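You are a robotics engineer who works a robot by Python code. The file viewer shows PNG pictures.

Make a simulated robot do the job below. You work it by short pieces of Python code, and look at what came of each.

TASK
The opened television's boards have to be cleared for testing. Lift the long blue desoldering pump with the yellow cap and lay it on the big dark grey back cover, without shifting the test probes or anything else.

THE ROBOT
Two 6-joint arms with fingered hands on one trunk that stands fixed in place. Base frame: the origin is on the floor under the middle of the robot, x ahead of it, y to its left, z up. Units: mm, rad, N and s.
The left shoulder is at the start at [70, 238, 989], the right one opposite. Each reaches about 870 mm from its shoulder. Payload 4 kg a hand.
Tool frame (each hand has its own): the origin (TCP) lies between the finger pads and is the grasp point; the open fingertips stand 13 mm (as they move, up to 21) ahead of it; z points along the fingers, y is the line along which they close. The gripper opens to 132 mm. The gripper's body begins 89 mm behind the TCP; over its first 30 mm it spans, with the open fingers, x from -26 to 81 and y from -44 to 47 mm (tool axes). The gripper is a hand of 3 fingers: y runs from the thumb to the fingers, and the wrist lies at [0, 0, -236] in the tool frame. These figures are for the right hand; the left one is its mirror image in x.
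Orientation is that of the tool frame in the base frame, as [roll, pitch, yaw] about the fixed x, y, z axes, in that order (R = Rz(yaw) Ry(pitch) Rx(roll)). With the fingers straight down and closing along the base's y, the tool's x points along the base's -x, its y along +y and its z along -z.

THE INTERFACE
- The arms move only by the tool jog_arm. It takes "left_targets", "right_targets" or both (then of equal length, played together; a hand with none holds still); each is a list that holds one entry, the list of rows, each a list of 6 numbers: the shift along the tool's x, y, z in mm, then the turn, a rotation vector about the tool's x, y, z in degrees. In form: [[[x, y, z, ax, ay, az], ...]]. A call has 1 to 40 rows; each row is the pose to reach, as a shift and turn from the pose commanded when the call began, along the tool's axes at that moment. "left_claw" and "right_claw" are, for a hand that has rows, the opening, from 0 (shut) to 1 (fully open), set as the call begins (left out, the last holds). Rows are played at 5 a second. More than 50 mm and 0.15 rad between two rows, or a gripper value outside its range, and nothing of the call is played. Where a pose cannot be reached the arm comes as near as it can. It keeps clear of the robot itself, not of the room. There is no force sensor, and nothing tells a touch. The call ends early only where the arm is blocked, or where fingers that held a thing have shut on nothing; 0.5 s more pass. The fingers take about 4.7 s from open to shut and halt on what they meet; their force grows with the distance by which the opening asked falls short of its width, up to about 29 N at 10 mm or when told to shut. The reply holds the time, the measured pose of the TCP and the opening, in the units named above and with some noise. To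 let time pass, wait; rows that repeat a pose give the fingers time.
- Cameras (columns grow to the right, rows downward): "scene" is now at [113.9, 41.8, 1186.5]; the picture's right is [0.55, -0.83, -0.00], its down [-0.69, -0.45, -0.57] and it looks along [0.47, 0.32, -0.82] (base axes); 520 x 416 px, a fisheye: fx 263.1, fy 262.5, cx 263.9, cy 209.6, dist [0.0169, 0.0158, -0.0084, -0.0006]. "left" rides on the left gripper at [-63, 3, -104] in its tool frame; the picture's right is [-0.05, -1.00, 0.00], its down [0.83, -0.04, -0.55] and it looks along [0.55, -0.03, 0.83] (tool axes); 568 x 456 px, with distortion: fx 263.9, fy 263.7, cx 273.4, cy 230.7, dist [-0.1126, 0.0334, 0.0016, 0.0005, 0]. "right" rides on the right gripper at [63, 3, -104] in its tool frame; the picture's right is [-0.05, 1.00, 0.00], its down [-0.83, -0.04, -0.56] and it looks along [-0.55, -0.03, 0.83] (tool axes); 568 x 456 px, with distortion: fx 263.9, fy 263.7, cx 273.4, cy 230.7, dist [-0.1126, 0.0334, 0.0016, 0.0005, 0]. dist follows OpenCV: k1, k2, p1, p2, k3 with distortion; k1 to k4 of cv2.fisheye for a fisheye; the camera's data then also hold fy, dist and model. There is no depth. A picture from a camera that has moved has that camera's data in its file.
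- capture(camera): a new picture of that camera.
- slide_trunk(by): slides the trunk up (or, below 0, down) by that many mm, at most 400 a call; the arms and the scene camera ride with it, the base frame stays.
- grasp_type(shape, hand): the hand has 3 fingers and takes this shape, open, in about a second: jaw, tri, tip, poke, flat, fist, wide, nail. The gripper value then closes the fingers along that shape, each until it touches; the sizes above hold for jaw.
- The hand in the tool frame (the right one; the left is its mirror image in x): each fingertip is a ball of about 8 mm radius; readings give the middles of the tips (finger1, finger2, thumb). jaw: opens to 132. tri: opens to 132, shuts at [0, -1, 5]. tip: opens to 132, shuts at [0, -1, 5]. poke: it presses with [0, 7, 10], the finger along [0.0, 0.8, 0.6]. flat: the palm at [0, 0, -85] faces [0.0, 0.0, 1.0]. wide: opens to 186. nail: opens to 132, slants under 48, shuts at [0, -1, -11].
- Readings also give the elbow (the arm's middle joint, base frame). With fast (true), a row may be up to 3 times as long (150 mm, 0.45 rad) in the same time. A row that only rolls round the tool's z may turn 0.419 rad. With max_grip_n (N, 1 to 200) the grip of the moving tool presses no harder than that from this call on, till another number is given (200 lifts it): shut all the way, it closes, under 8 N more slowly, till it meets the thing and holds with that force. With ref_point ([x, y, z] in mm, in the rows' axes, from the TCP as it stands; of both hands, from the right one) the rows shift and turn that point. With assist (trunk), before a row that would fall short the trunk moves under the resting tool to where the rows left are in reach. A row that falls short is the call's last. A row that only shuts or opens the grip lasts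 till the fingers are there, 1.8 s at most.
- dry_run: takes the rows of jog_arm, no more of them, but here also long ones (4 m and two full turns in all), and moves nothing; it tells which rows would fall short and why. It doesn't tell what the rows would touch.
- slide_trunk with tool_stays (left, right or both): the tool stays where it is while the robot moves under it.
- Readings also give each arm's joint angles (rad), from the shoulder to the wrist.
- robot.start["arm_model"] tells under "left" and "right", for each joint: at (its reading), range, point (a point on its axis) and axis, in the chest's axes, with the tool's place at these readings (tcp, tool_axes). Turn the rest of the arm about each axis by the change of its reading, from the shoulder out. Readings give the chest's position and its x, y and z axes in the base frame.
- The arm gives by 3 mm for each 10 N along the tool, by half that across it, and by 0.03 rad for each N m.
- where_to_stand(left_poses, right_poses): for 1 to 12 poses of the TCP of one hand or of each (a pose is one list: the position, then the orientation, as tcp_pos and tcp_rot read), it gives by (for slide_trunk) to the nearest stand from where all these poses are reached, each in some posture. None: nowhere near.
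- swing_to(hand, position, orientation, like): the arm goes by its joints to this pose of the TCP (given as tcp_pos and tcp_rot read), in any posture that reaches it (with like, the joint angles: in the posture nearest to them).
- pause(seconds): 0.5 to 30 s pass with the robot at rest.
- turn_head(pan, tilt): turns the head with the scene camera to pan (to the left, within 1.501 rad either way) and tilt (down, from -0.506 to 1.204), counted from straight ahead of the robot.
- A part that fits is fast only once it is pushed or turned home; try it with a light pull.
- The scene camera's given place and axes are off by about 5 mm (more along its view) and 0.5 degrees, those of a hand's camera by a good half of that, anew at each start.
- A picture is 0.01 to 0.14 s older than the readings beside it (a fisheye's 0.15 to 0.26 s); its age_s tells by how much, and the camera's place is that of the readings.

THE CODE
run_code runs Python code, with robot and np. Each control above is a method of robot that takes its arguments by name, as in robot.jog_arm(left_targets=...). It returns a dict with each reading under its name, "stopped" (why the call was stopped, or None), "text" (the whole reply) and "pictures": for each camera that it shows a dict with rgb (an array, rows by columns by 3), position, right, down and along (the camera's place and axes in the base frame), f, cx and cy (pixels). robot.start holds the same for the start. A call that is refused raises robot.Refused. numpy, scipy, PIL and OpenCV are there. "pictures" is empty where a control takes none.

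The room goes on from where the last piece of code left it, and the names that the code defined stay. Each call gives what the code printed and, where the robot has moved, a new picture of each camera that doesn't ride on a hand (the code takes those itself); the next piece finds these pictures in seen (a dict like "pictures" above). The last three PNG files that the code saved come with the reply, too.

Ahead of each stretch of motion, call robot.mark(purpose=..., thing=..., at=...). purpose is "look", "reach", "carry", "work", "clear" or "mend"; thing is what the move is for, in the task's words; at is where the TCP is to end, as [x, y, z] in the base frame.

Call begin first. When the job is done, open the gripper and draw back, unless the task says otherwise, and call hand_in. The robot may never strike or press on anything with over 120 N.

Request:
begin()

```text
The code runs in /workdir/runs/start0.
time: 0.0
left_tcp_pos: [248.9, 273.6, 337.9]
left_tcp_rot: [3.055, -0.051, 1.531]
left_width: 131.9
left_shape: jaw
left_fingertips: [[-11.8, 74.7, 4.2], [11.8, 73.9, 5.4], [1.2, -74.8, 3.8]]
left_joint angles: [-0.531, 0.089, 0.0, 1.792, 0.028, -1.173, -0.002]
left_elbow: [-68.3, 264.2, 695.1]
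right_tcp_pos: [621.7, 8.4, 965.3]
right_tcp_rot: [-3.141, -0.001, 3.14]
right_width: 132.0
right_shape: jaw
right_fingertips: [[11.1, 73.7, 4.8], [-11.4, 74.1, 5.3], [-0.7, -74.9, 4.2]]
right_joint angles: [1.838, -0.396, 0.0, 0.195, 0.112, -2.011, -1.14]
right_elbow: [347.0, -112.5, 1093.0]
trunk travel left (down, up): [-434.0, 506.0]
chest position: [3.2, 0.6, 989.3]
chest axes: [[1.0, 0.0, -0.002], [0.0, 1.0, -0.0008], [0.002, 0.0008, 1.0]]
head pan, tilt: [0.586, 0.963]
at 0 s; pictures: scene
```

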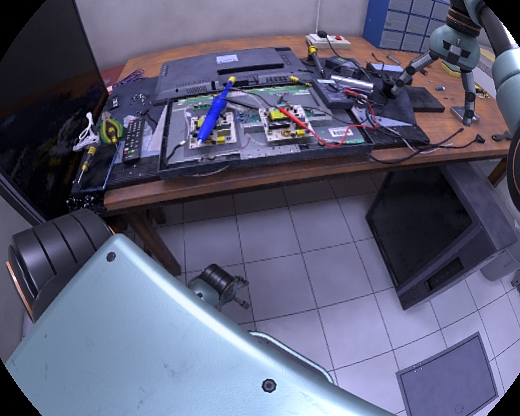

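```python
import numpy as np, cv2
from PIL import Image
st=robot.start
print({k:v for k,v in st.items() if k not in('pictures','text')})
P=st['pictures']['scene']
print({k:v for k,v in P.items() if k!='rgb'})
def save(im,name,box=None,s=1):
    if box: im=im[box[1]:box[3],box[0]:box[2]]
    im=cv2.resize(im,None,fx=s,fy=s,interpolation=cv2.INTER_CUBIC)
    Image.fromarray(im).save(name)
save(P['rgb'],'a.png',(130,20,400,200),5)
r=robot.capture(camera='right'); PR=r['pictures']['right']
print({k:v for k,v in PR.items() if k!='rgb'})
save(PR['rgb'],'b.png',None,2)
r=robot.capture(camera='left'); PL=r['pictures']['left']
save(PL['rgb'],'c.png',None,1)
```

```text
{'stopped': None, 'time': 0.0, 'left_tcp_pos': [248.9, 273.6, 337.9], 'left_tcp_rot': [3.055, -0.051, 1.531], 'left_width': 131.9, 'left_shape': 'jaw', 'left_fingertips': [[-11.8, 74.7, 4.2], [11.8, 73.9, 5.4], [1.2, -74.8, 3.8]], 'left_joint angles': [-0.531, 0.089, 0.0, 1.792, 0.028, -1.173, -0.002], 'left_elbow': [-68.3, 264.2, 695.1], 'right_tcp_pos': [621.7, 8.4, 965.3], 'right_tcp_rot': [-3.141, -0.001, 3.14], 'right_width': 132.0, 'right_shape': 'jaw', 'right_fingertips': [[11.1, 73.7, 4.8], [-11.4, 74.1, 5.3], [-0.7, -74.9, 4.2]], 'right_joint angles': [1.838, -0.396, 0.0, 0.195, 0.112, -2.011, -1.14], 'right_elbow': [347.0, -112.5, 1093.0], 'trunk travel left (down, up)': [-434.0, 506.0], 'chest position': [3.2, 0.6, 989.3], 'chest axes': [[1.0, 0.0, -0.002], [0.0, 1.0, -0.0008], [0.002, 0.0008, 1.0]], 'head pan, tilt': [0.586, 0.963], 'arm_model': {'left': {'at': [-0.52971, 0.08936, 0.0, 1.7928, 0.02758, -1.17251, -0.00244], 'range': [[-1.15192, 2.96706], [-0.40143, 2.56563], [0.0, 0.0], [0.03491, 2.51327], [-2.86234, 2.86234], [-2.00713, 2.00713], [-3.00197, 3.00197]], 'point': [[68.1, 167.1, 0.7], [68.1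, 236.9, 0.8], [19.8, 245.5, -82.0], [-66.9, 265.7, -290.1], [20.4, 266.4, -349.0], [224.9, 262.2, -413.7], [230.0, 264.9, -468.4]], 'axis': [[0.0, -1.0, -0.0008], [0.8639, 0.0004, -0.5036], [0.0, 0.0, 0.0], [-0.045, -0.9959, -0.0779], [-0.9532, 0.0194, 0.3018], [-0.0367, -0.998, -0.0517], [-0.0929, -0.0481, 0.9945]], 'slides': [False, False, False, False, False, False, False], 'tcp': [246.8, 273.6, -648.8], 'tool_axes': [[0.0391, 0.9979, 0.0519], [0.9949, -0.0437, 0.0908], [0.0929, 0.0481, -0.9945]]}, 'right': {'at': [1.83766, -0.39619, 0.0, 0.19635, 0.1124, -2.01097, -1.13935], 'range': [[-1.15192, 2.96706], [-0.40143, 2.56563], [0.0, 0.0], [0.03491, 2.51327], [-2.86234, 2.86234], [-2.00713, 2.00713], [-3.00197, 3.00197]], 'point': [[68.1, -168.6, 0.4], [68.1, -238.4, 0.4], [153.6, -201.4, 24.0], [345.2, -114.8, 107.8], [441.0, -74.4, 124.3], [617.0, 6.7, 216.2], [617.2, 6.8, 161.2]], 'axis': [[0.0, -1.0, -0.0008], [0.2655, 0.0008, -0.9641], [0.0, 0.0, 0.0], [0.372, -0.9226, 0.1017], [0.8205, 0.3781, 0.4286], [0.4183, -0.9083, 0.0005], [0.0027, 0.0007, -1.0]], 'slides': [False, False, False, False, False, False, False], 'tcp': [617.7, 6.9, -20.1], 'tool_axes': [[-1.0, -0.0002, -0.0027], [-0.0002, 1.0, 0.0007], [0.0027, 0.0007, -1.0]]}}}
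{'position': array([ 113.9,   41.8, 1186.5]), 'right': array([ 5.533e-01, -8.330e-01, -4.000e-04]), 'down': array([-0.6851, -0.4548, -0.569 ]), 'along': array([ 0.4737,  0.3151, -0.8223]), 'f': 263.1, 'cx': 263.9, 'cy': 209.6, 'fy': 262.5, 'dist': array([ 0.0169,  0.0158, -0.0084, -0.0006]), 'model': 'fisheye', 'age_s': 0.226}
{'position': array([ 559. ,   10.5, 1068.3]), 'right': array([ 5.020e-02,  9.988e-01, -5.000e-04]), 'down': array([ 0.8311, -0.0415,  0.5545]), 'along': array([ 0.5538, -0.0283, -0.8322]), 'f': 263.9, 'cx': 273.4, 'cy': 230.7, 'fy': 263.7, 'dist': array([-0.1126,  0.0334,  0.0016,  0.0005,  0.    ]), 'model': 'radial', 'age_s': 0.027}
at 0 s; pictures: a.png, b.png, c.png
```

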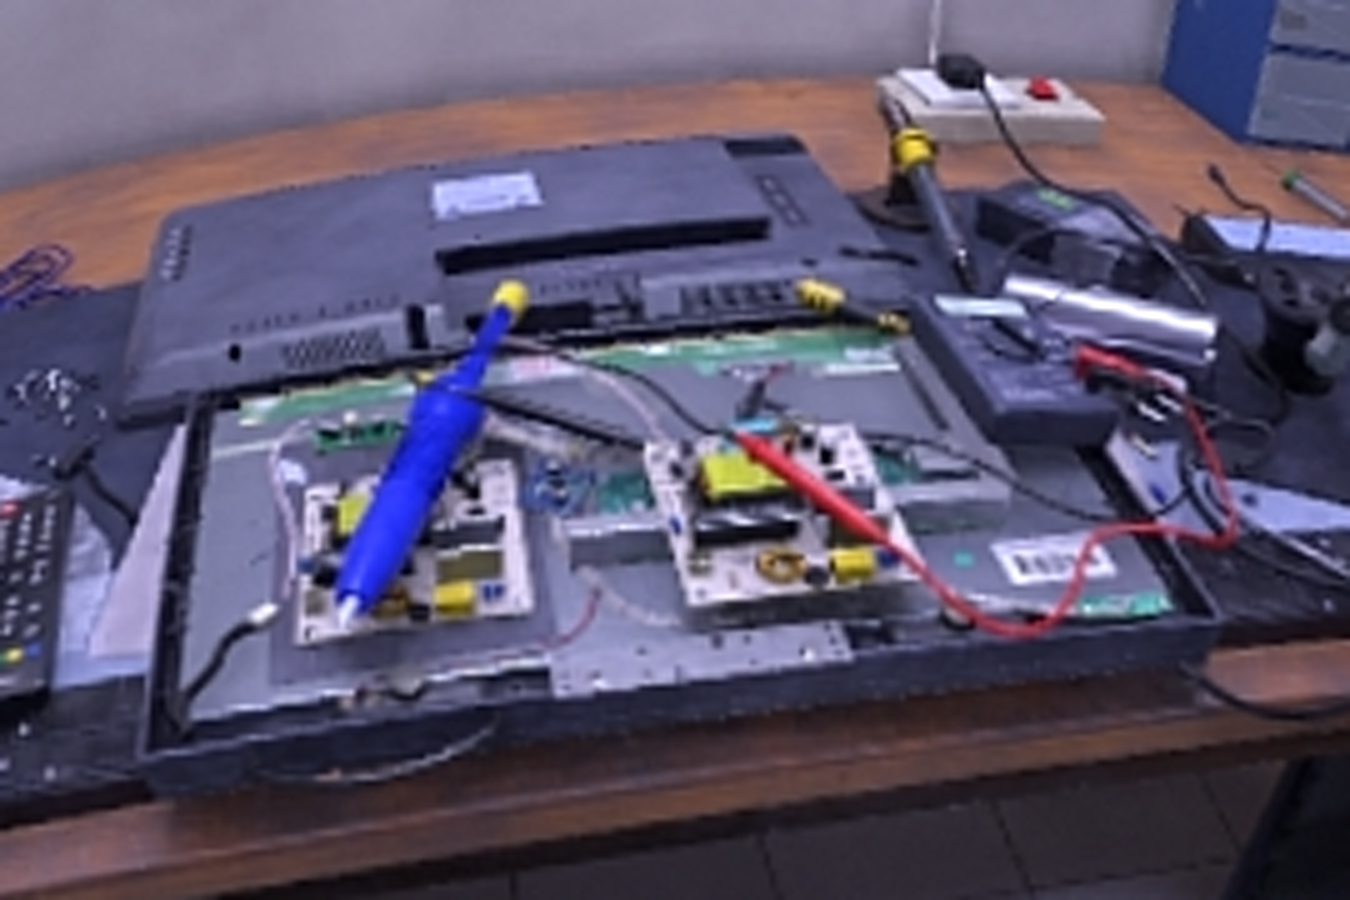

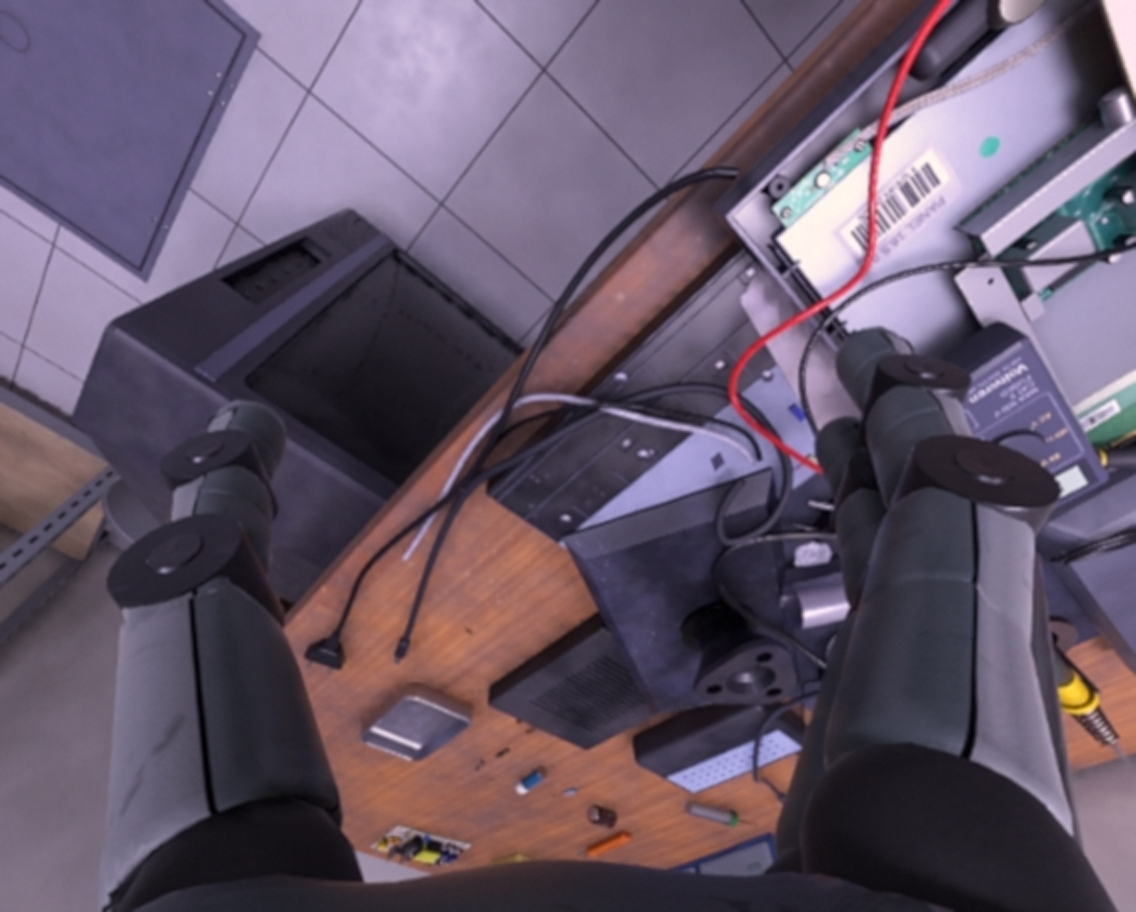

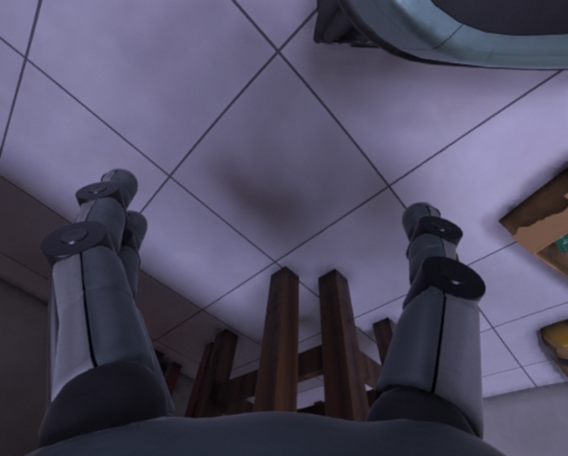

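```python
def ray(P,u,v):
    K=np.array([[P['f'],0,P['cx']],[0,P['fy'],P['cy']],[0,0,1.]])
    p=np.array([[[u,v]]],float)
    if P['model']=='fisheye': q=cv2.fisheye.undistortPoints(p,K,np.array(P['dist']))[0,0]
    else: q=cv2.undistortPointsIter(p,K,np.array(P['dist']),None,None,(3,100,1e-9))[0,0]
    d=q[0]*P['right']+q[1]*P['down']+P['along']
    return np.array(P['position']),d/np.linalg.norm(d)
def proj(P,X):
    X=np.atleast_2d(np.array(X,float))-P['position']
    c=np.stack([X@P['right'],X@P['down'],X@P['along']],1)
    K=np.array([[P['f'],0,P['cx']],[0,P['fy'],P['cy']],[0,0,1.]])
    if P['model']=='fisheye': return cv2.fisheye.projectPoints(c[None],np.zeros(3),np.zeros(3),K,np.array(P['dist']))[0][0]
    return cv2.projectPoints(c,np.zeros(3),np.zeros(3),K,np.array(P['dist']))[0][:,0]
def tri(*obs):
    A=np.zeros((3,3));b=np.zeros(3);rs=[ray(*o) for o in obs]
    for o,d in rs:
        M=np.eye(3)-np.outer(d,d);A+=M;b+=M@o
    X=np.linalg.solve(A,b)
    return X.round(1),[round(float(np.linalg.norm(np.cross(X-o,d))),1) for o,d in rs]
def onz(P,u,v,z):
    o,d=ray(P,u,v);return (o+d*(z-o[2])/d[2]).round(1)
S=lambda x,y:(130+(x+.5)/5-.5,20+(y+.5)/5-.5)
H=lambda x,y:((x+.5)/2-.5,(y+.5)/2-.5)
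print('corner',tri((P,*S(1218,620)),(PR,*H(728,212))))
print('dot',tri((P,*S(963,558)),(PR,*H(990,147))))
print('iron yellow',tri((P,*S(913,150)),(PR,*H(1076,695))))
print('green cap',tri((P,*S(1290,180)),(PR,*H(735,820))))
for z in(760,780,800,820):
    print(z,'nozzle',onz(P,*S(345,620),z),'cap',onz(P,*S(512,297),z),'body',onz(P,*S(410,480),z),'label',onz(P,*S(487,195),z))
save(P['rgb'],'a.png',(170,60,280,160),10)
save(P['rgb'],'b.png',None,2.5)
```

```text
corner (array([592.1,  79.4, 836.6]), [3.8, 3.8])
dot (array([568.8, 190.9, 829.1]), [2.6, 2.6])
iron yellow (array([921.6, 387.4, 865.9]), [0.2, 0.2])
green cap (array([1161.3,  174.5,  846.2]), [1.1, 1.1])
760 nozzle [437.  453.2 760. ] cap [755.4 600.  760. ] body [547.2 506.9 760. ] label [893.7 738.1 760. ]
780 nozzle [421.9 433.9 780. ] cap [725.3 573.9 780. ] body [526.8 485.1 780. ] label [857.1 705.4 780. ]
800 nozzle [406.7 414.6 800. ] cap [695.2 547.7 800. ] body [506.5 463.3 800. ] label [820.6 672.8 800. ]
820 nozzle [391.6 395.3 820. ] cap [665.2 521.5 820. ] body [486.2 441.5 820. ] label [784.  640.1 820. ]
at 0 s; pictures: a.png, b.png
```

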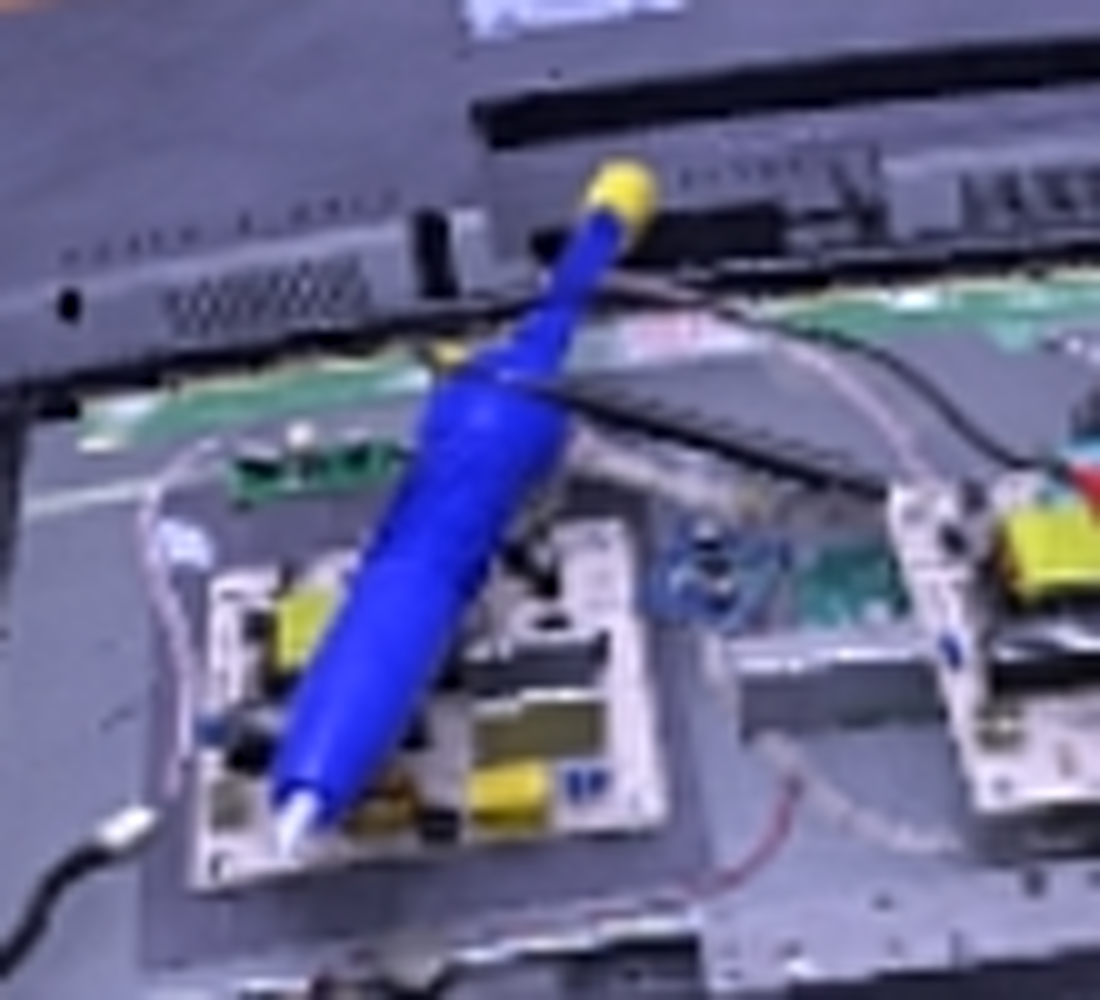

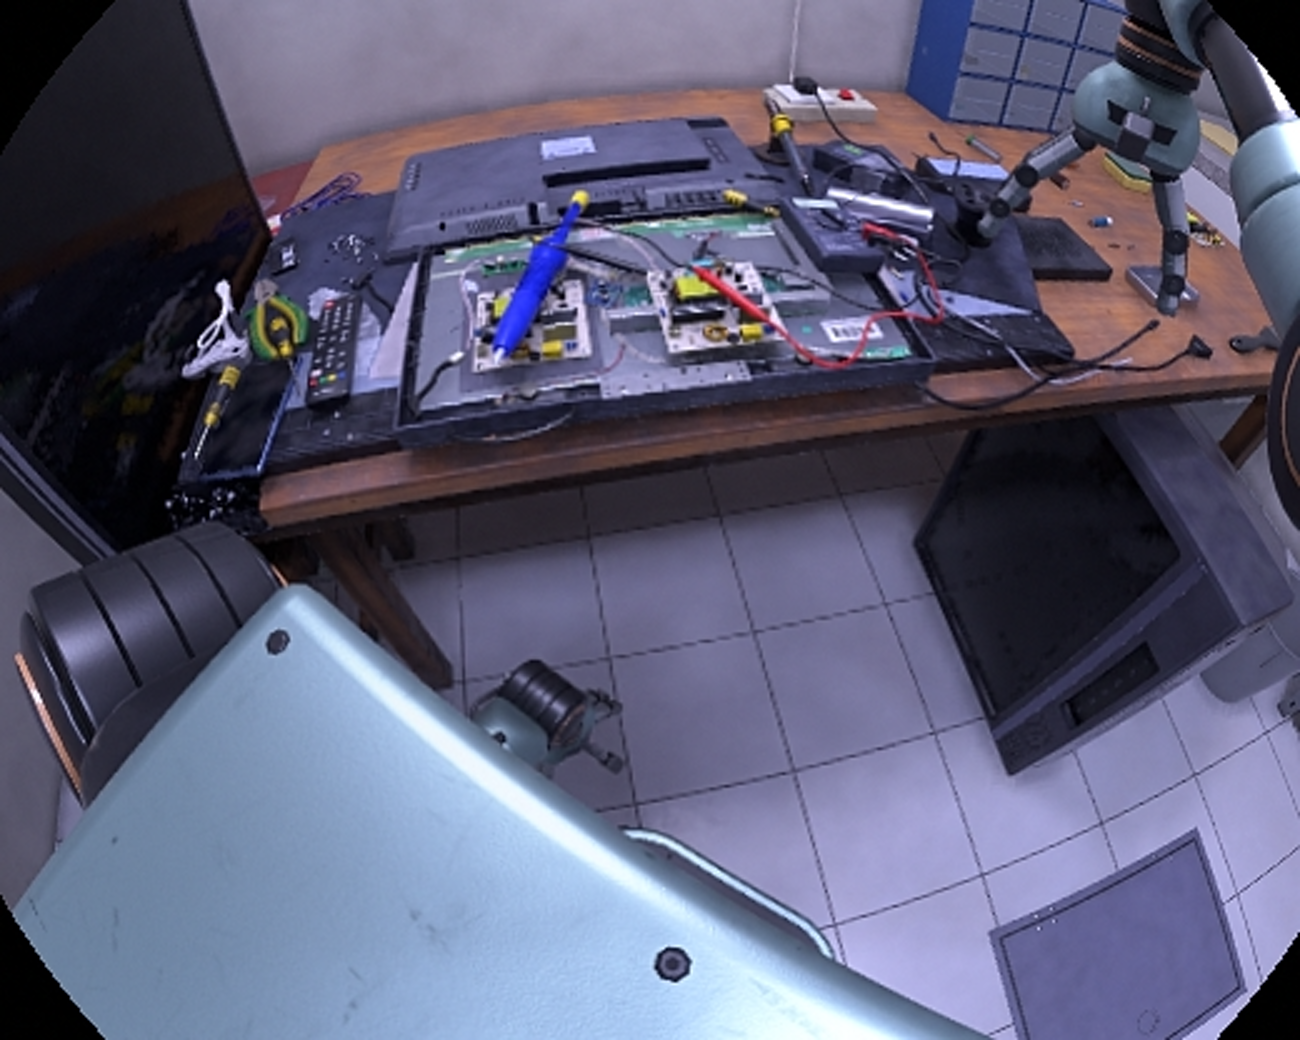

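```python
B=lambda x,y:((x+.5)/2.5-.5,(y+.5)/2.5-.5)
print('mat corner',tri((P,*B(1073,353)),(PR,*H(488,492))))
print('plug',tri((P,*B(1200,348)),(PR,*H(325,652))))
print('plug2',tri((P,*B(1155,324)),(PR,*H(400,655))))
print('bluecap',tri((P,*B(1102,222)),(PR,*H(532,779))))
for p in [(262,485),(450,450),(700,412),(930,385),(1100,370),(1270,362)]:
    print('edge',p,onz(P,*B(*p),815))
for p in [(265,525),(450,487),(700,440),(930,405),(1100,390),(1270,372)]:
    print('edge2',p,onz(P,*B(*p),815))
for p in [(285,625),(420,465),(600,275),(700,185),(870,0)]:
    print('edgeH',p,onz(PR,*H(*p),815))
for p in [(270,238),(180,480),(110,555),(178,0)]:
    print('bigTV',p,onz(P,*B(*p),820),ray(P,*B(*p))[1])
from scipy.spatial.transform import Rotation as Rot
from scipy.optimize import least_squares
AM=st['arm_model']['left']
def fk(q,chest=np.array([3.2,.6,989.3])):
    R=np.eye(3);t=np.zeros(3);pts=[]
    for i in range(7):
        p=np.array(AM['point'][i]);a=np.array(AM['axis'][i])
        pts.append(R@p+t+chest)
        Ri=Rot.from_rotvec(a*(q[i]-AM['at'][i])).as_matrix()
        t=R@(p-Ri@p)+t;R=R@Ri
    return R@np.array(AM['tcp'])+t+chest,R@np.array(AM['tool_axes']).T,np.array(pts)
q0=np.array(st['left_joint angles']);print(fk(q0)[0],Rot.from_matrix(fk(q0)[1]).as_euler('xyz'))
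# orthophoto
def ortho(P,z,x0,x1,y0,y1,s=1):
    xs=np.arange(x1,x0,-1/s);ys=np.arange(y1,y0,-1/s)
    X,Y=np.meshgrid(xs,ys,indexing='ij')
    W=np.stack([X.ravel(),Y.ravel(),np.full(X.size,z)],1)
    uv=proj(P,W).reshape(X.shape+(2,)).astype(np.float32)
    im=cv2.remap(P['rgb'],uv[...,0],uv[...,1],cv2.INTER_CUBIC).copy()
    for x in range(int(np.ceil(x0/100))*100,int(x1),100):
        r=int((x1-x)*s);cv2.line(im,(0,r),(im.shape[1],r),(0,200,0),1);cv2.putText(im,f'x{x}',(2,r-2),0,.5,(255,255,0),1)
    for y in range(int(np.ceil(y0/100))*100,int(y1),100):
        c=int((y1-y)*s);cv2.line(im,(c,0),(c,im.shape[0]),(0,200,0),1);cv2.putText(im,f'y{y}',(c+2,14),0,.5,(255,255,0),1)
    return im
save(ortho(P,830,-100,1000,-200,1000),'a.png')
```

```text
mat corner (array([755.2, -43.8, 804.9]), [7.2, 7.2])
plug (array([ 953.7, -221.2,  782.1]), [10.1, 10.1])
plug2 (array([ 956.2, -151.3,  781.4]), [9.4, 9.4])
bluecap (array([986.9, -32.4, 871.6]), [9.3, 9.3])
edge (262, 485) [180.7 477.6 815. ]
edge (450, 450) [296.4 359.5 815. ]
edge (700, 412) [435.4 218.2 815. ]
edge (930, 385) [582.4  70.2 815. ]
edge (1100, 370) [733.9 -81.5 815. ]
edge (1270, 362) [ 978.6 -331.5  815. ]
edge2 (265, 525) [158.  439.7 815. ]
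edge2 (450, 487) [270. 333. 815.]
edge2 (700, 440) [409.9 202.6 815. ]
edge2 (930, 405) [557.3  62.3 815. ]
edge2 (1100, 390) [699.3 -85.  815. ]
edge2 (1270, 372) [ 950.2 -327.6  815. ]
edgeH (285, 625) [ 866.4 -205.1  815. ]
edgeH (420, 465) [726.  -72.4 815. ]
edgeH (600, 275) [622.6  32.1 815. ]
edgeH (700, 185) [584.3  76.4 815. ]
edgeH (870, 0) [518.7 137.2 815. ]
bigTV (270, 238) [422.2 853.2 820. ] [ 0.32721857  0.86118174 -0.38896532]
bigTV (180, 480) [133.8 556.  820. ] [ 0.03145832  0.81389558 -0.58015891]
bigTV (110, 555) [ 43.2 550.8 820. ] [-0.11203462  0.80638566 -0.58068099]
bigTV (178, 0) [3441.9 9043.6  820. ] [ 0.34651127  0.93726931 -0.03816008]
[248.75001423 273.9762596  339.99457684] [ 3.05306883 -0.05113437  1.53234125]
at 0 s; pictures: a.png
```

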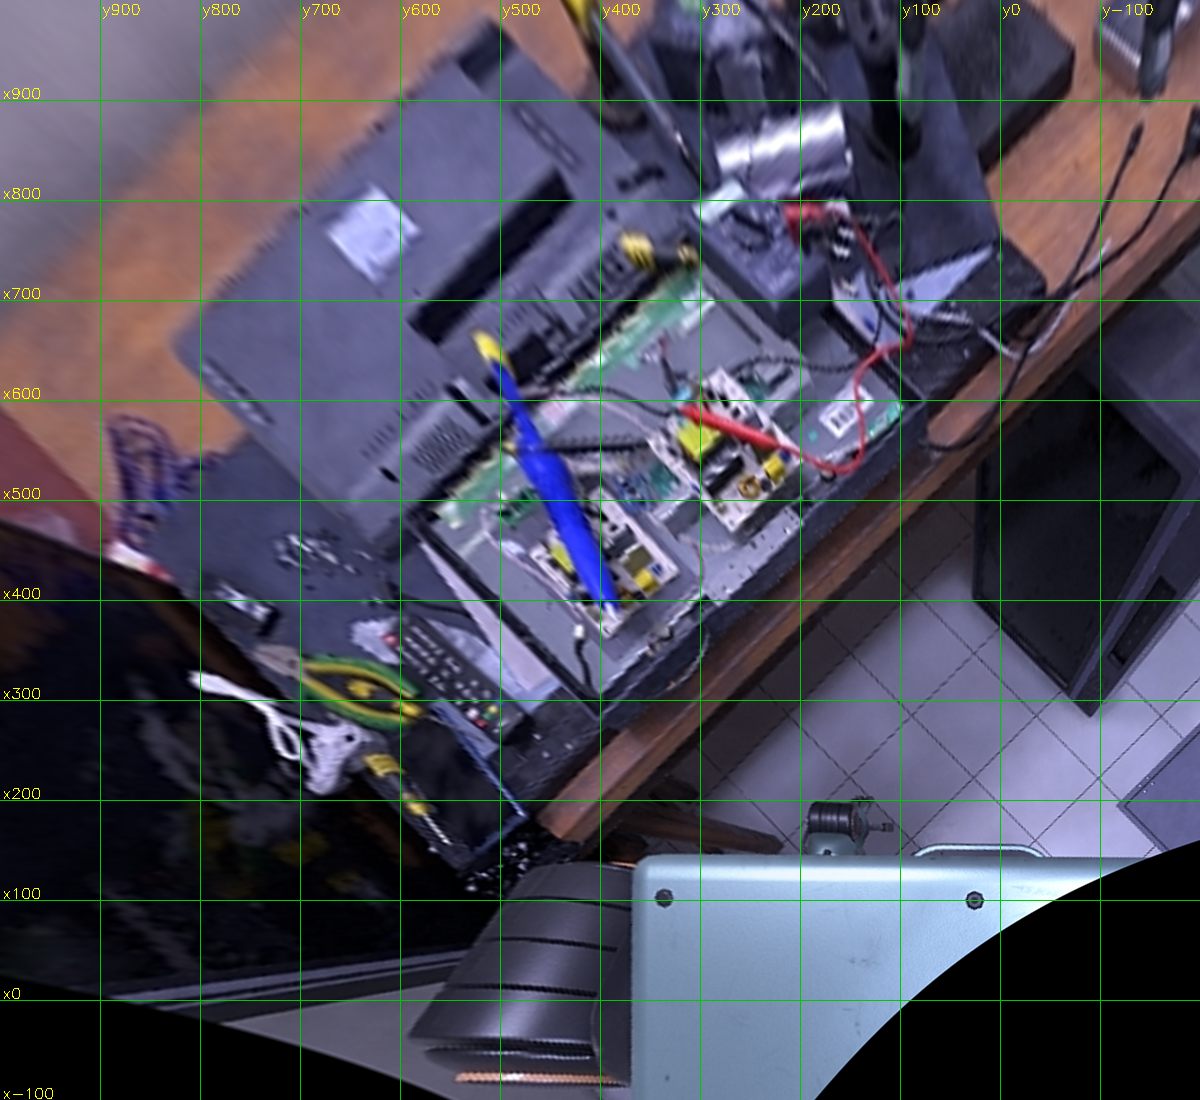

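```python
RNG=np.array(AM['range']);IDX=[0,1,3,4,5,6]
def Rtool(psi,t):
    psi,t=np.radians([psi,t])
    z=np.array([np.sin(t)*np.cos(psi),np.sin(t)*np.sin(psi),-np.cos(t)])
    y=np.array([-np.sin(psi),np.cos(psi),0]);return np.stack([np.cross(y,z),y,z],1)
def ik(p,R,chest,qi):
    def f(v):
        q=np.zeros(7);q[IDX]=v;pp,RR,_=fk(q,chest)
        return np.r_[pp-p,200*Rot.from_matrix(RR@R.T).as_rotvec()]
    s=least_squares(f,np.clip(np.array(qi)[IDX],RNG[IDX,0]+1e-3,RNG[IDX,1]-1e-3),bounds=(RNG[IDX,0],RNG[IDX,1]))
    q=np.zeros(7);q[IDX]=s.x;return q,np.linalg.norm(s.fun)
np.set_printoptions(precision=3,suppress=True,linewidth=150)
for d in(200,250,300,350):
    ch=np.array([3.2,.6,989.3+d]);print('d',d)
    for nm,p,R in[('edge',[290,260,900],Rtool(-20,10)),('edge',[330,270,900],Rtool(0,25)),('pre',[450,400,1000],Rtool(25,25)),('grasp',[460,405,865],Rtool(25,25)),('place',[650,640,865],Rtool(10,25)),('placeup',[650,640,930],Rtool(10,25))]:
        q,e=ik(np.array(p),R,ch,[0,.2,0,1.8,0,-1.3,1.5]);print(' ',nm,q,round(e,1))
for p in[(283,270),(333,272),(385,320),(225,332)]: print(onz(PL,*p,0))
print(onz(P,*B(440,685),0))
```

```text
d 200
  edge [-0.034  0.844  0.     2.513  1.143 -2.007  2.036] 41.3
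  edge [-0.039  0.7    0.     2.513  0.804 -1.983  2.202] 55.1
  pre [ 0.266  1.155  0.     2.305  1.023 -1.851  2.609] 0.0
  grasp [-0.044  0.906  0.     2.2    0.632 -1.636  2.449] 0.0
  place [ 0.963  0.699  0.     0.596  0.547 -1.269  1.163] 0.0
  placeup [ 1.018  0.727  0.     0.708  0.526 -1.423  1.205] 0.0
d 250
  edge [-0.209  0.633  0.     2.513  0.789 -2.007  1.831] 29.0
  edge [-0.289  0.621  0.     2.513  0.548 -1.757  2.078] 40.1
  pre [ 0.094  1.152  0.     2.304  0.917 -1.717  2.616] 0.0
  grasp [-0.108  0.773  0.     2.127  0.493 -1.557  2.358] 0.0
  place [ 1.017  0.663  0.     0.366  0.534 -1.099  1.074] 0.0
  placeup [ 0.968  0.707  0.     0.633  0.545 -1.308  1.178] 0.0
d 300
  edge [-0.405  0.497  0.     2.513  0.51  -1.856  1.662] 9.0
  edge [-0.515  0.46   0.     2.513  0.281 -1.533  1.938] 13.2
  pre [-0.023  1.044  0.     2.275  0.761 -1.657  2.56 ] 0.0
  grasp [-0.149  0.649  0.     2.031  0.377 -1.458  2.27 ] 0.0
  place [ 1.032  0.633  0.     0.187  0.553 -0.914  1.001] 8.9
  placeup [ 0.981  0.675  0.     0.465  0.543 -1.162  1.112] 0.0
d 350
  edge [-0.509  0.37   0.     2.432  0.349 -1.703  1.516] 0.0
  edge [-0.604  0.325  0.     2.429  0.167 -1.369  1.82 ] 0.0
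  pre [-0.103  0.896  0.     2.219  0.598 -1.603  2.464] 0.0
  grasp [-0.168  0.541  0.     1.913  0.287 -1.342  2.195] 0.0
  place [ 0.94   0.606  0.     0.187  0.605 -0.79   0.99 ] 23.1
  placeup [ 1.061  0.64   0.     0.187  0.536 -0.95   1.005] 5.3
[252.9 640.9  -0. ]
[138. 637.   0.]
[-27.8 806.    0. ]
[421.5 923.6   0. ]
[237.  645.4   0. ]
at 0 s; pictures: none, as the robot has not moved
```

```python
robot.mark(purpose='reach',thing='long blue desoldering pump with the yellow cap',at=[249,274,738])
r=robot.slide_trunk(by=400)
print(r['text'])
P2=robot.capture(camera='scene')['pictures']['scene']
PR2=robot.capture(camera='right')['pictures']['right']
PL2=robot.capture(camera='left')['pictures']['left']
print(P2['position'])
save(P2['rgb'],'a.png',None,2.5);save(PR2['rgb'],'b.png',None,2);save(PL2['rgb'],'c.png',None,1)
```

```text
time: 5.0
left_tcp_pos: [248.6, 274.3, 736.9]
left_tcp_rot: [3.054, -0.049, 1.53]
left_width: 131.9
left_shape: jaw
left_fingertips: [[-11.8, 74.7, 4.2], [11.8, 73.9, 5.4], [1.2, -74.8, 3.8]]
left_joint angles: [-0.529, 0.091, 0.0, 1.791, 0.03, -1.173, -0.003]
left_elbow: [-65.3, 267.9, 1095.5]
right_tcp_pos: [622.3, 8.7, 1364.2]
right_tcp_rot: [-3.139, -0.001, 3.14]
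right_width: 132.0
right_shape: jaw
right_fingertips: [[11.1, 73.7, 4.8], [-11.4, 74.1, 5.3], [-0.7, -74.9, 4.2]]
right_joint angles: [1.84, -0.396, 0.0, 0.194, 0.113, -2.011, -1.14]
right_elbow: [348.6, -112.8, 1491.4]
trunk travel left (down, up): [-834.0, 106.0]
chest position: [1.6, 1.6, 1388.1]
chest axes: [[1.0, 0.0, -0.0019], [0.0, 1.0, -0.0008], [0.0019, 0.0008, 1.0]]
head pan, tilt: [0.586, 0.963]
[ 114.6   42.1 1585.8]
at 5 s; pictures: scene, a.png, b.png, c.png
```

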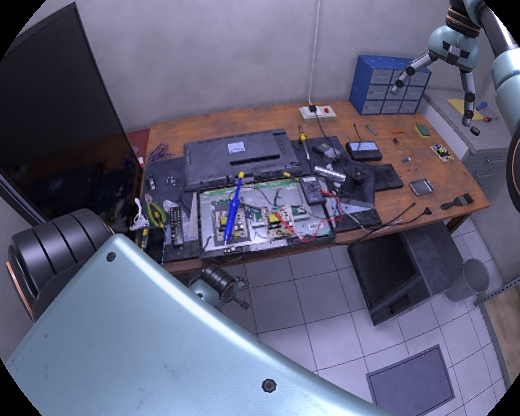

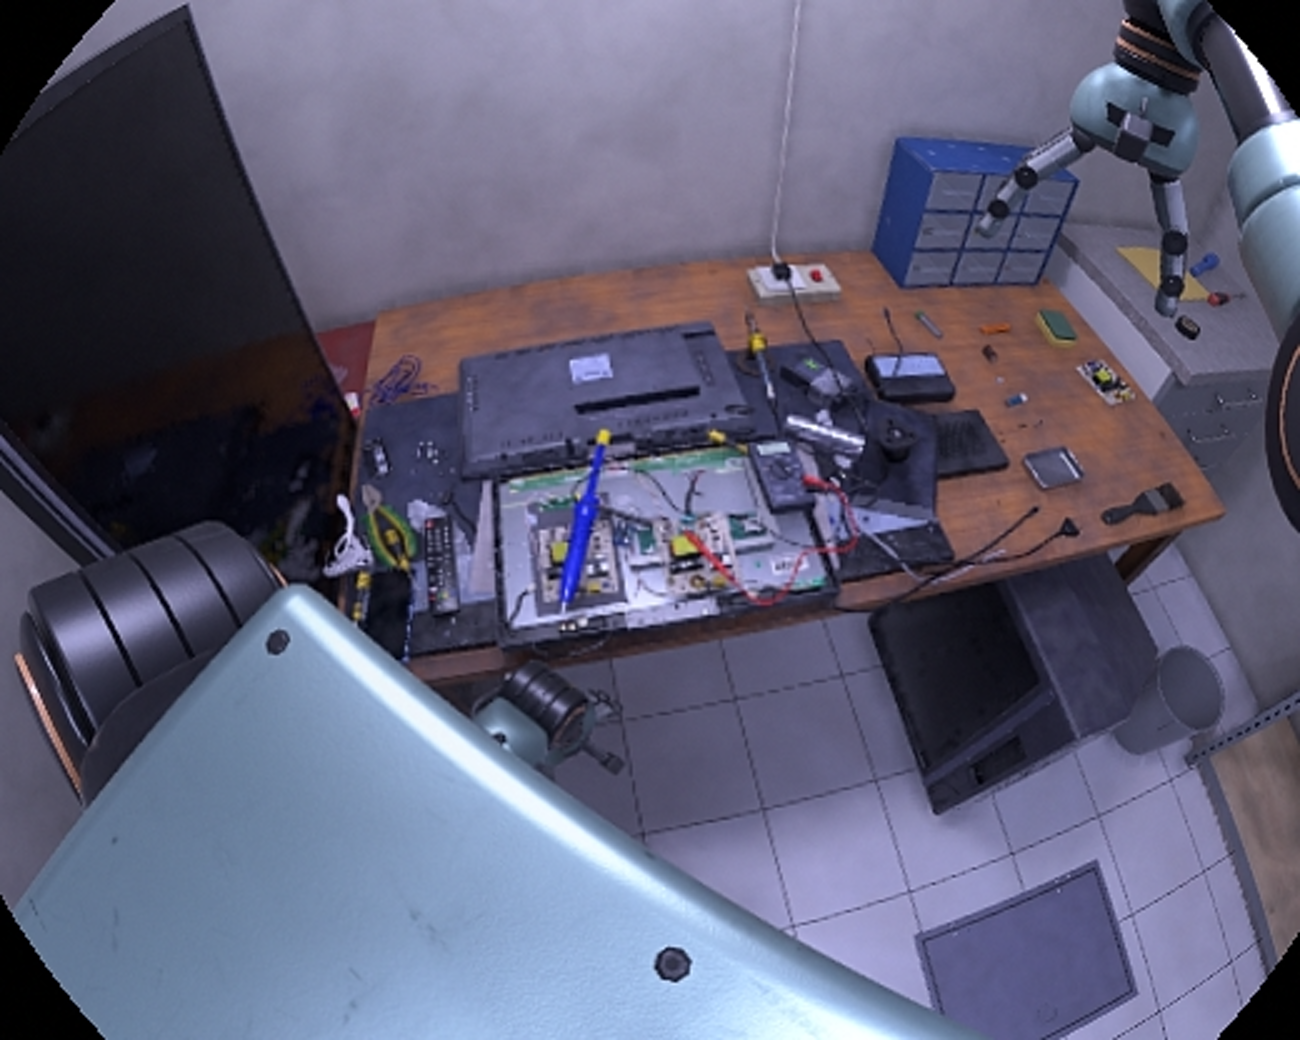

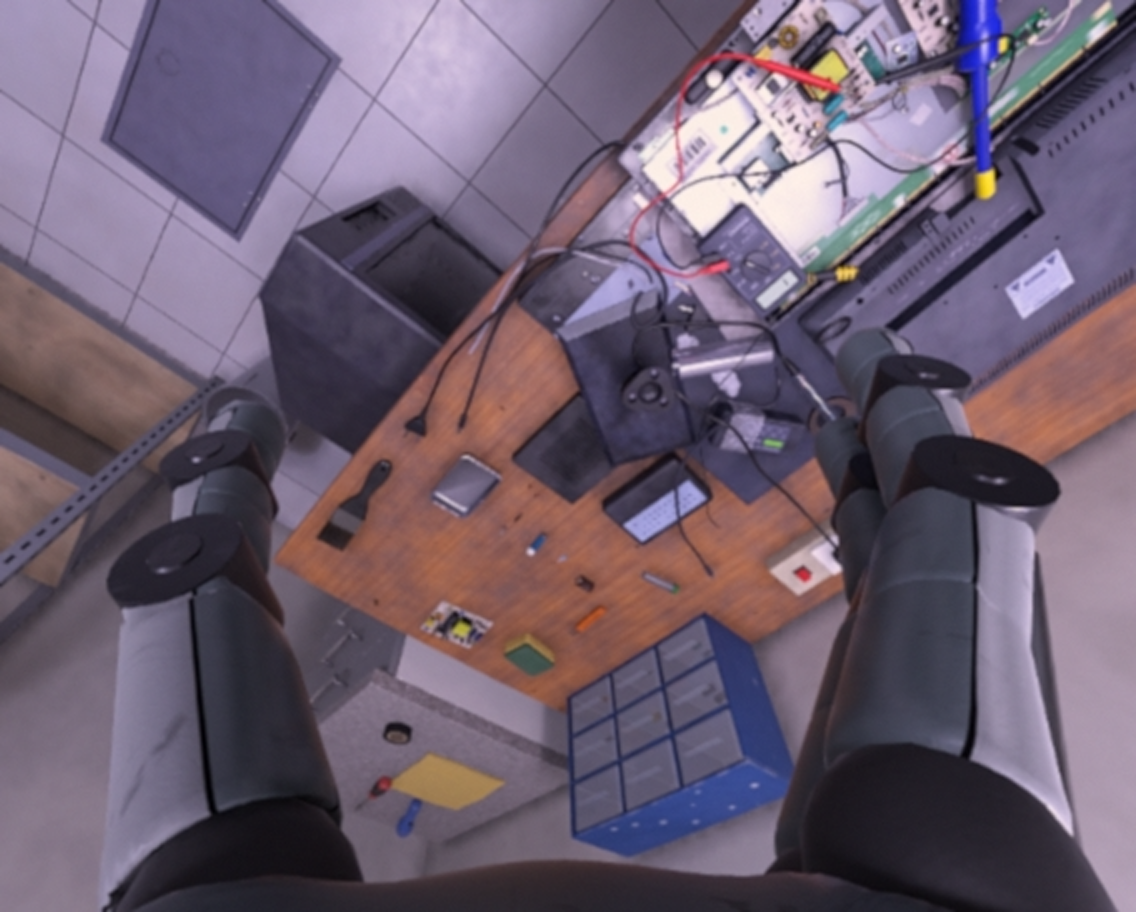

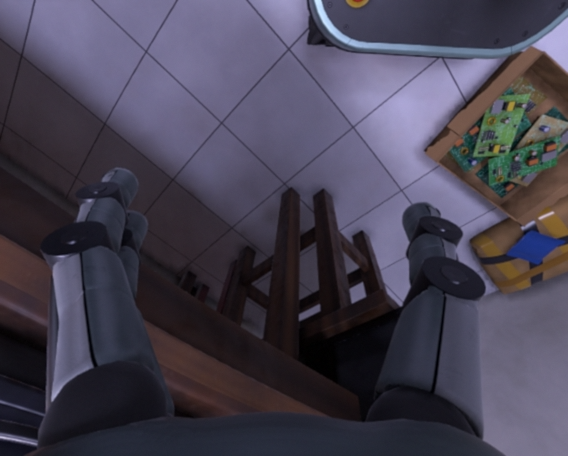

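```python
def cap(c,n=6):
    ps=[robot.capture(camera=c)['pictures'][c] for _ in range(n)]
    p=dict(ps[-1]);p['rgb']=np.mean([q['rgb'] for q in ps],0).round().astype(np.uint8)
    for k in('position','right','down','along'): p[k]=np.mean([q[k] for q in ps],0)
    return p
P2=cap('scene');PR2=cap('right')
save(PR2['rgb'],'a.png',(400,0,560,120),8)
save(P2['rgb'],'b.png',(190,160,310,260),10)
save(P2['rgb'],'c.png',(170,115,320,205),8)
```

```text
at 5 s; pictures: a.png, b.png, c.png
```

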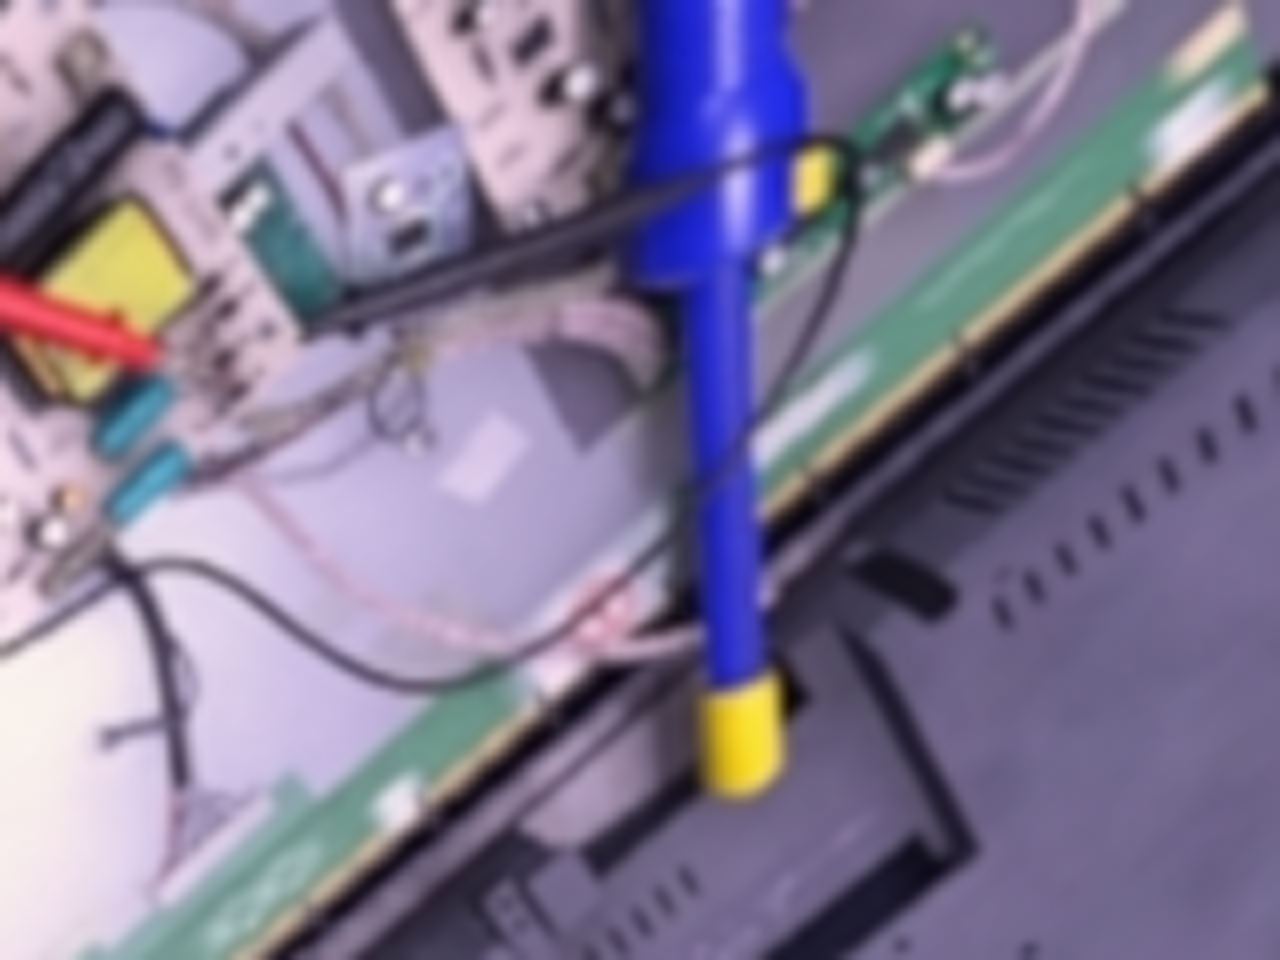

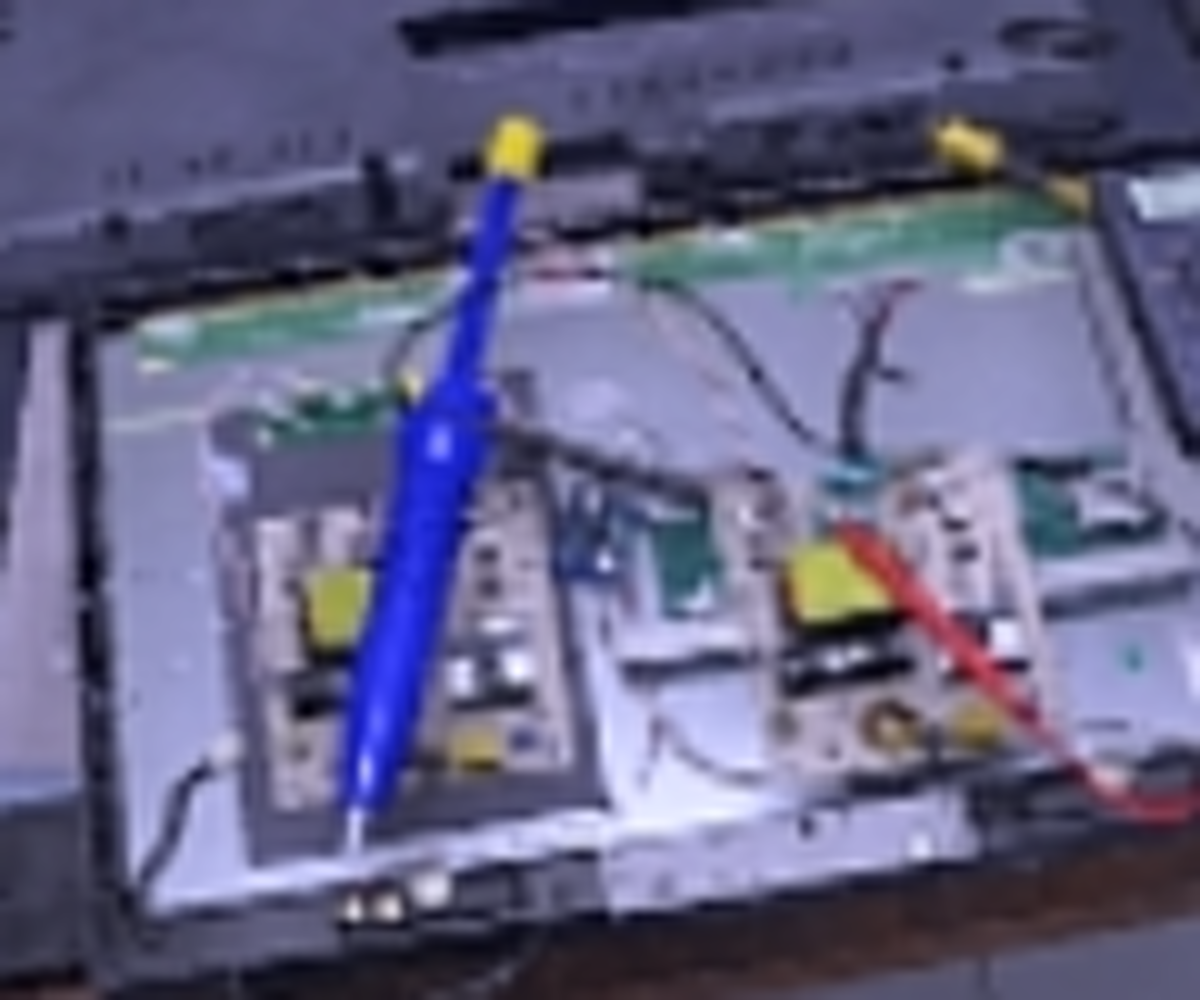

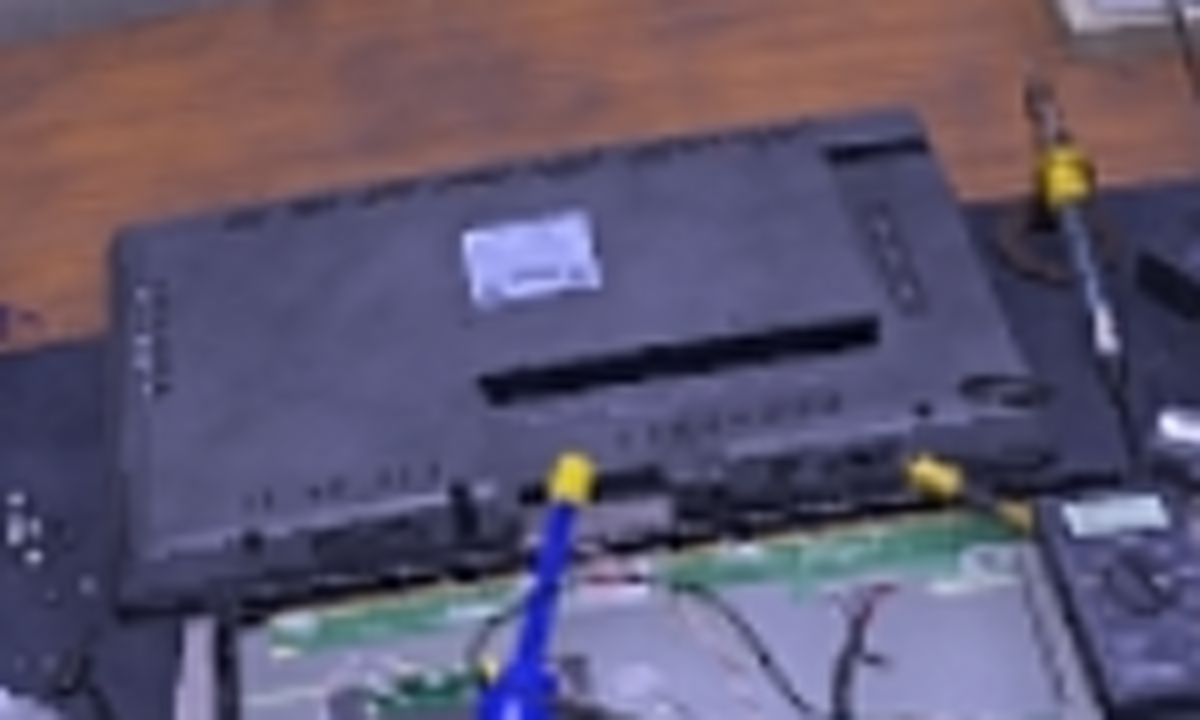

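```python
def Z(x0,y0,s): return lambda x,y:(x0+(x+.5)/s-.5,y0+(y+.5)/s-.5)
A1=Z(170,60,10);A2=Z(190,160,10);A3=Z(400,0,8);C2=Z(170,115,8)
def T(n,*o): 
    X,e=tri(*o);print(n,X,e);return X
T('cap ss',(P,*A1(622,197)),(P2,*A2(516,148)))
T('cap 3',(P,*A1(622,197)),(P2,*A2(516,148)),(PR2,*A3(742,735)))
T('nozzle tip',(P,*A1(287,850)),(P2,*A2(353,850)))
T('nozzle base',(P,*A1(305,800)),(P2,*A2(359,808)))
T('button ss',(P,*A1(447,355)),(P2,*A2(410,385)))
T('button 3',(P,*A1(447,355)),(P2,*A2(410,385)),(PR2,*A3(815,180)))
T('probe low',(P,*A1(885,492)),(P2,*A2(705,497)))
T('probe low3',(P,*A1(885,492)),(P2,*A2(705,497)),(PR2,*A3(315,325)))
T('dot',(P,*S(963,558)),(P2,*A2(1132,657)))
T('dot RR',(PR,*H(990,147)),(PR2,*H(723,130)))
T('label',(P,*S(487,195)),(P2,*C2(532,260)))
T('label3',(P,*S(487,195)),(P2,*C2(532,260)),(PR2,*H(1039,284)))
for n,a,b in[('lab FL',(432,181),(464,232)),('lab FR',(531,173),(587,212)),('lab NR',(543,205),(601,286)),('lab NL',(437,218),(476,305)),('step L',(436,253),(478,380)),('step R',(768,215),(878,317)),('cov FL',(165,215),(117,232)),('cov FR',(797,135),(915,110)),('cov NL',(115,420),(117,605)),('hole',(235,352),(252,542)),('vent0',(178,230),(150,292)),('vent1',(168,275),(150,390))]:
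    T(n,(P,*S(*a)),(P2,*C2(*b)))
T('board NL',(P,*A1(192,888)),(P2,*A2(275,810)))
T('board NR',(P,*A1(665,820)),(P2,*A2(573,768)))
T('board FL',(P,*A1(212,572)),(P2,*A2(255,520)))
T('board FR',(P,*A1(622,520)),(P2,*A2(533,482)))
T('trafo FL',(P,*A1(277,597)),(P2,*A2(308,572)))
T('yellow cap',(P,*A1(508,780)),(P2,*A2(475,745)))
T('mat corner',(P,*B(1073,353)),(P2,*B(953,558)))
T('mat corner RR',(PR,*H(488,492)),(PR2,*H(518,303)))
T('table FL',(P,*B(322,146)),(P2,*B(379,311)))
for p in[(188,5),(355,425),(110,555),(0,425)]:
    o,d=ray(P2,*B(*p));print(p,np.degrees(np.arctan2(d[1],d[0])),d)
for p in[(410,672),(640,638),(900,590),(1222,515)]: print(onz(P2,*B(*p),790))
for p in[(0,237),(170,330),(358,395),(0,300),(170,385)]: print('L',onz(PL2,*p,790),onz(PL2,*p,760))
```

```text
cap ss [631.1 491.3 842.1] [1.2, 1.2]
cap 3 [625.8 489.4 848.3] [3.3, 3.2, 5.3]
nozzle tip [350.9 343.7 871.6] [0.9, 0.9]
nozzle base [363.7 351.4 871. ] [0.8, 0.8]
button ss [502.9 438.4 871. ] [0.7, 0.7]
button 3 [503.9 441.4 871.2] [1.7, 3.1, 4.8]
probe low [532.7 336.  849.6] [0.1, 0.1]
probe low3 [528.9 336.6 855.2] [4.0, 2.8, 6.6]
dot [571.5 188.6 825.3] [1.2, 1.2]
dot RR [570.  200.9 820.3] [0.2, 0.2]
label [746.5 605.1 840.9] [1.2, 1.2]
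label3 [739.6 602.1 848.1] [4.1, 3.6, 6.6]
lab FL [740.  646.2 846.6] [1.7, 1.7]
lab FR [794.5 605.5 839.8] [2.0, 2.0]
lab NR [750.  561.7 840.8] [0.9, 0.9]
lab NL [702.3 608.7 840.9] [1.9, 1.9]
step L [659.4 572.2 841.4] [1.3, 1.3]
step R [805.  427.5 845.1] [1.7, 1.7]
cov FL [654.6 834.4 827.1] [1.0, 1.0]
cov FR [984.6 508.7 829.6] [0.1, 0.1]
cov NL [463.6 650.7 810.7] [2.8, 2.8]
hole [518.4 599.7 837. ] [0.9, 0.9]
vent0 [616.  765.1 843.5] [2.0, 2.0]
vent1 [561.4 709.4 845.4] [1.2, 1.2]
board NL [360.7 390.3 832.9] [0.9, 0.9]
board NR [428.5 318.7 832.8] [0.8, 0.8]
board FL [446.2 469.4 832.5] [1.1, 1.1]
board FR [515.1 398.9 829.6] [1.3, 1.3]
trafo FL [434.4 433.2 845. ] [1.0, 1.0]
yellow cap [413.6 346.9 842. ] [1.0, 1.0]
mat corner [753.9 -52.4 806.2] [1.5, 1.5]
mat corner RR [758.8 -37.2 799.8] [0.3, 0.3]
table FL [ 707.6 1173.5  783.6] [2.7, 2.7]
(188, 5) 69.11989537046087 [ 0.356  0.933 -0.05 ]
(355, 425) 69.11933688916194 [ 0.273  0.715 -0.644]
(110, 555) 97.90498436048868 [-0.112  0.806 -0.581]
(0, 425) 97.02404796100811 [-0.113  0.919 -0.378]
[185.4 494.3 790. ]
[405.6 268.4 790. ]
[668.3  -2.9 790. ]
[1197.  -550.9  790. ]
L [322.2 249.9 790. ] [374.7 277.1 760. ]
L [279.1 286.8 790. ] [304.  337.6 760. ]
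L [207.8 324.7 790. ] [187.1 399.8 760. ]
L [344.9 281.1 790. ] [412.  328.2 760. ]
L [291.5 334.7 790. ] [324.4 416.1 760. ]
at 5 s; pictures: none, as the robot has not moved
```

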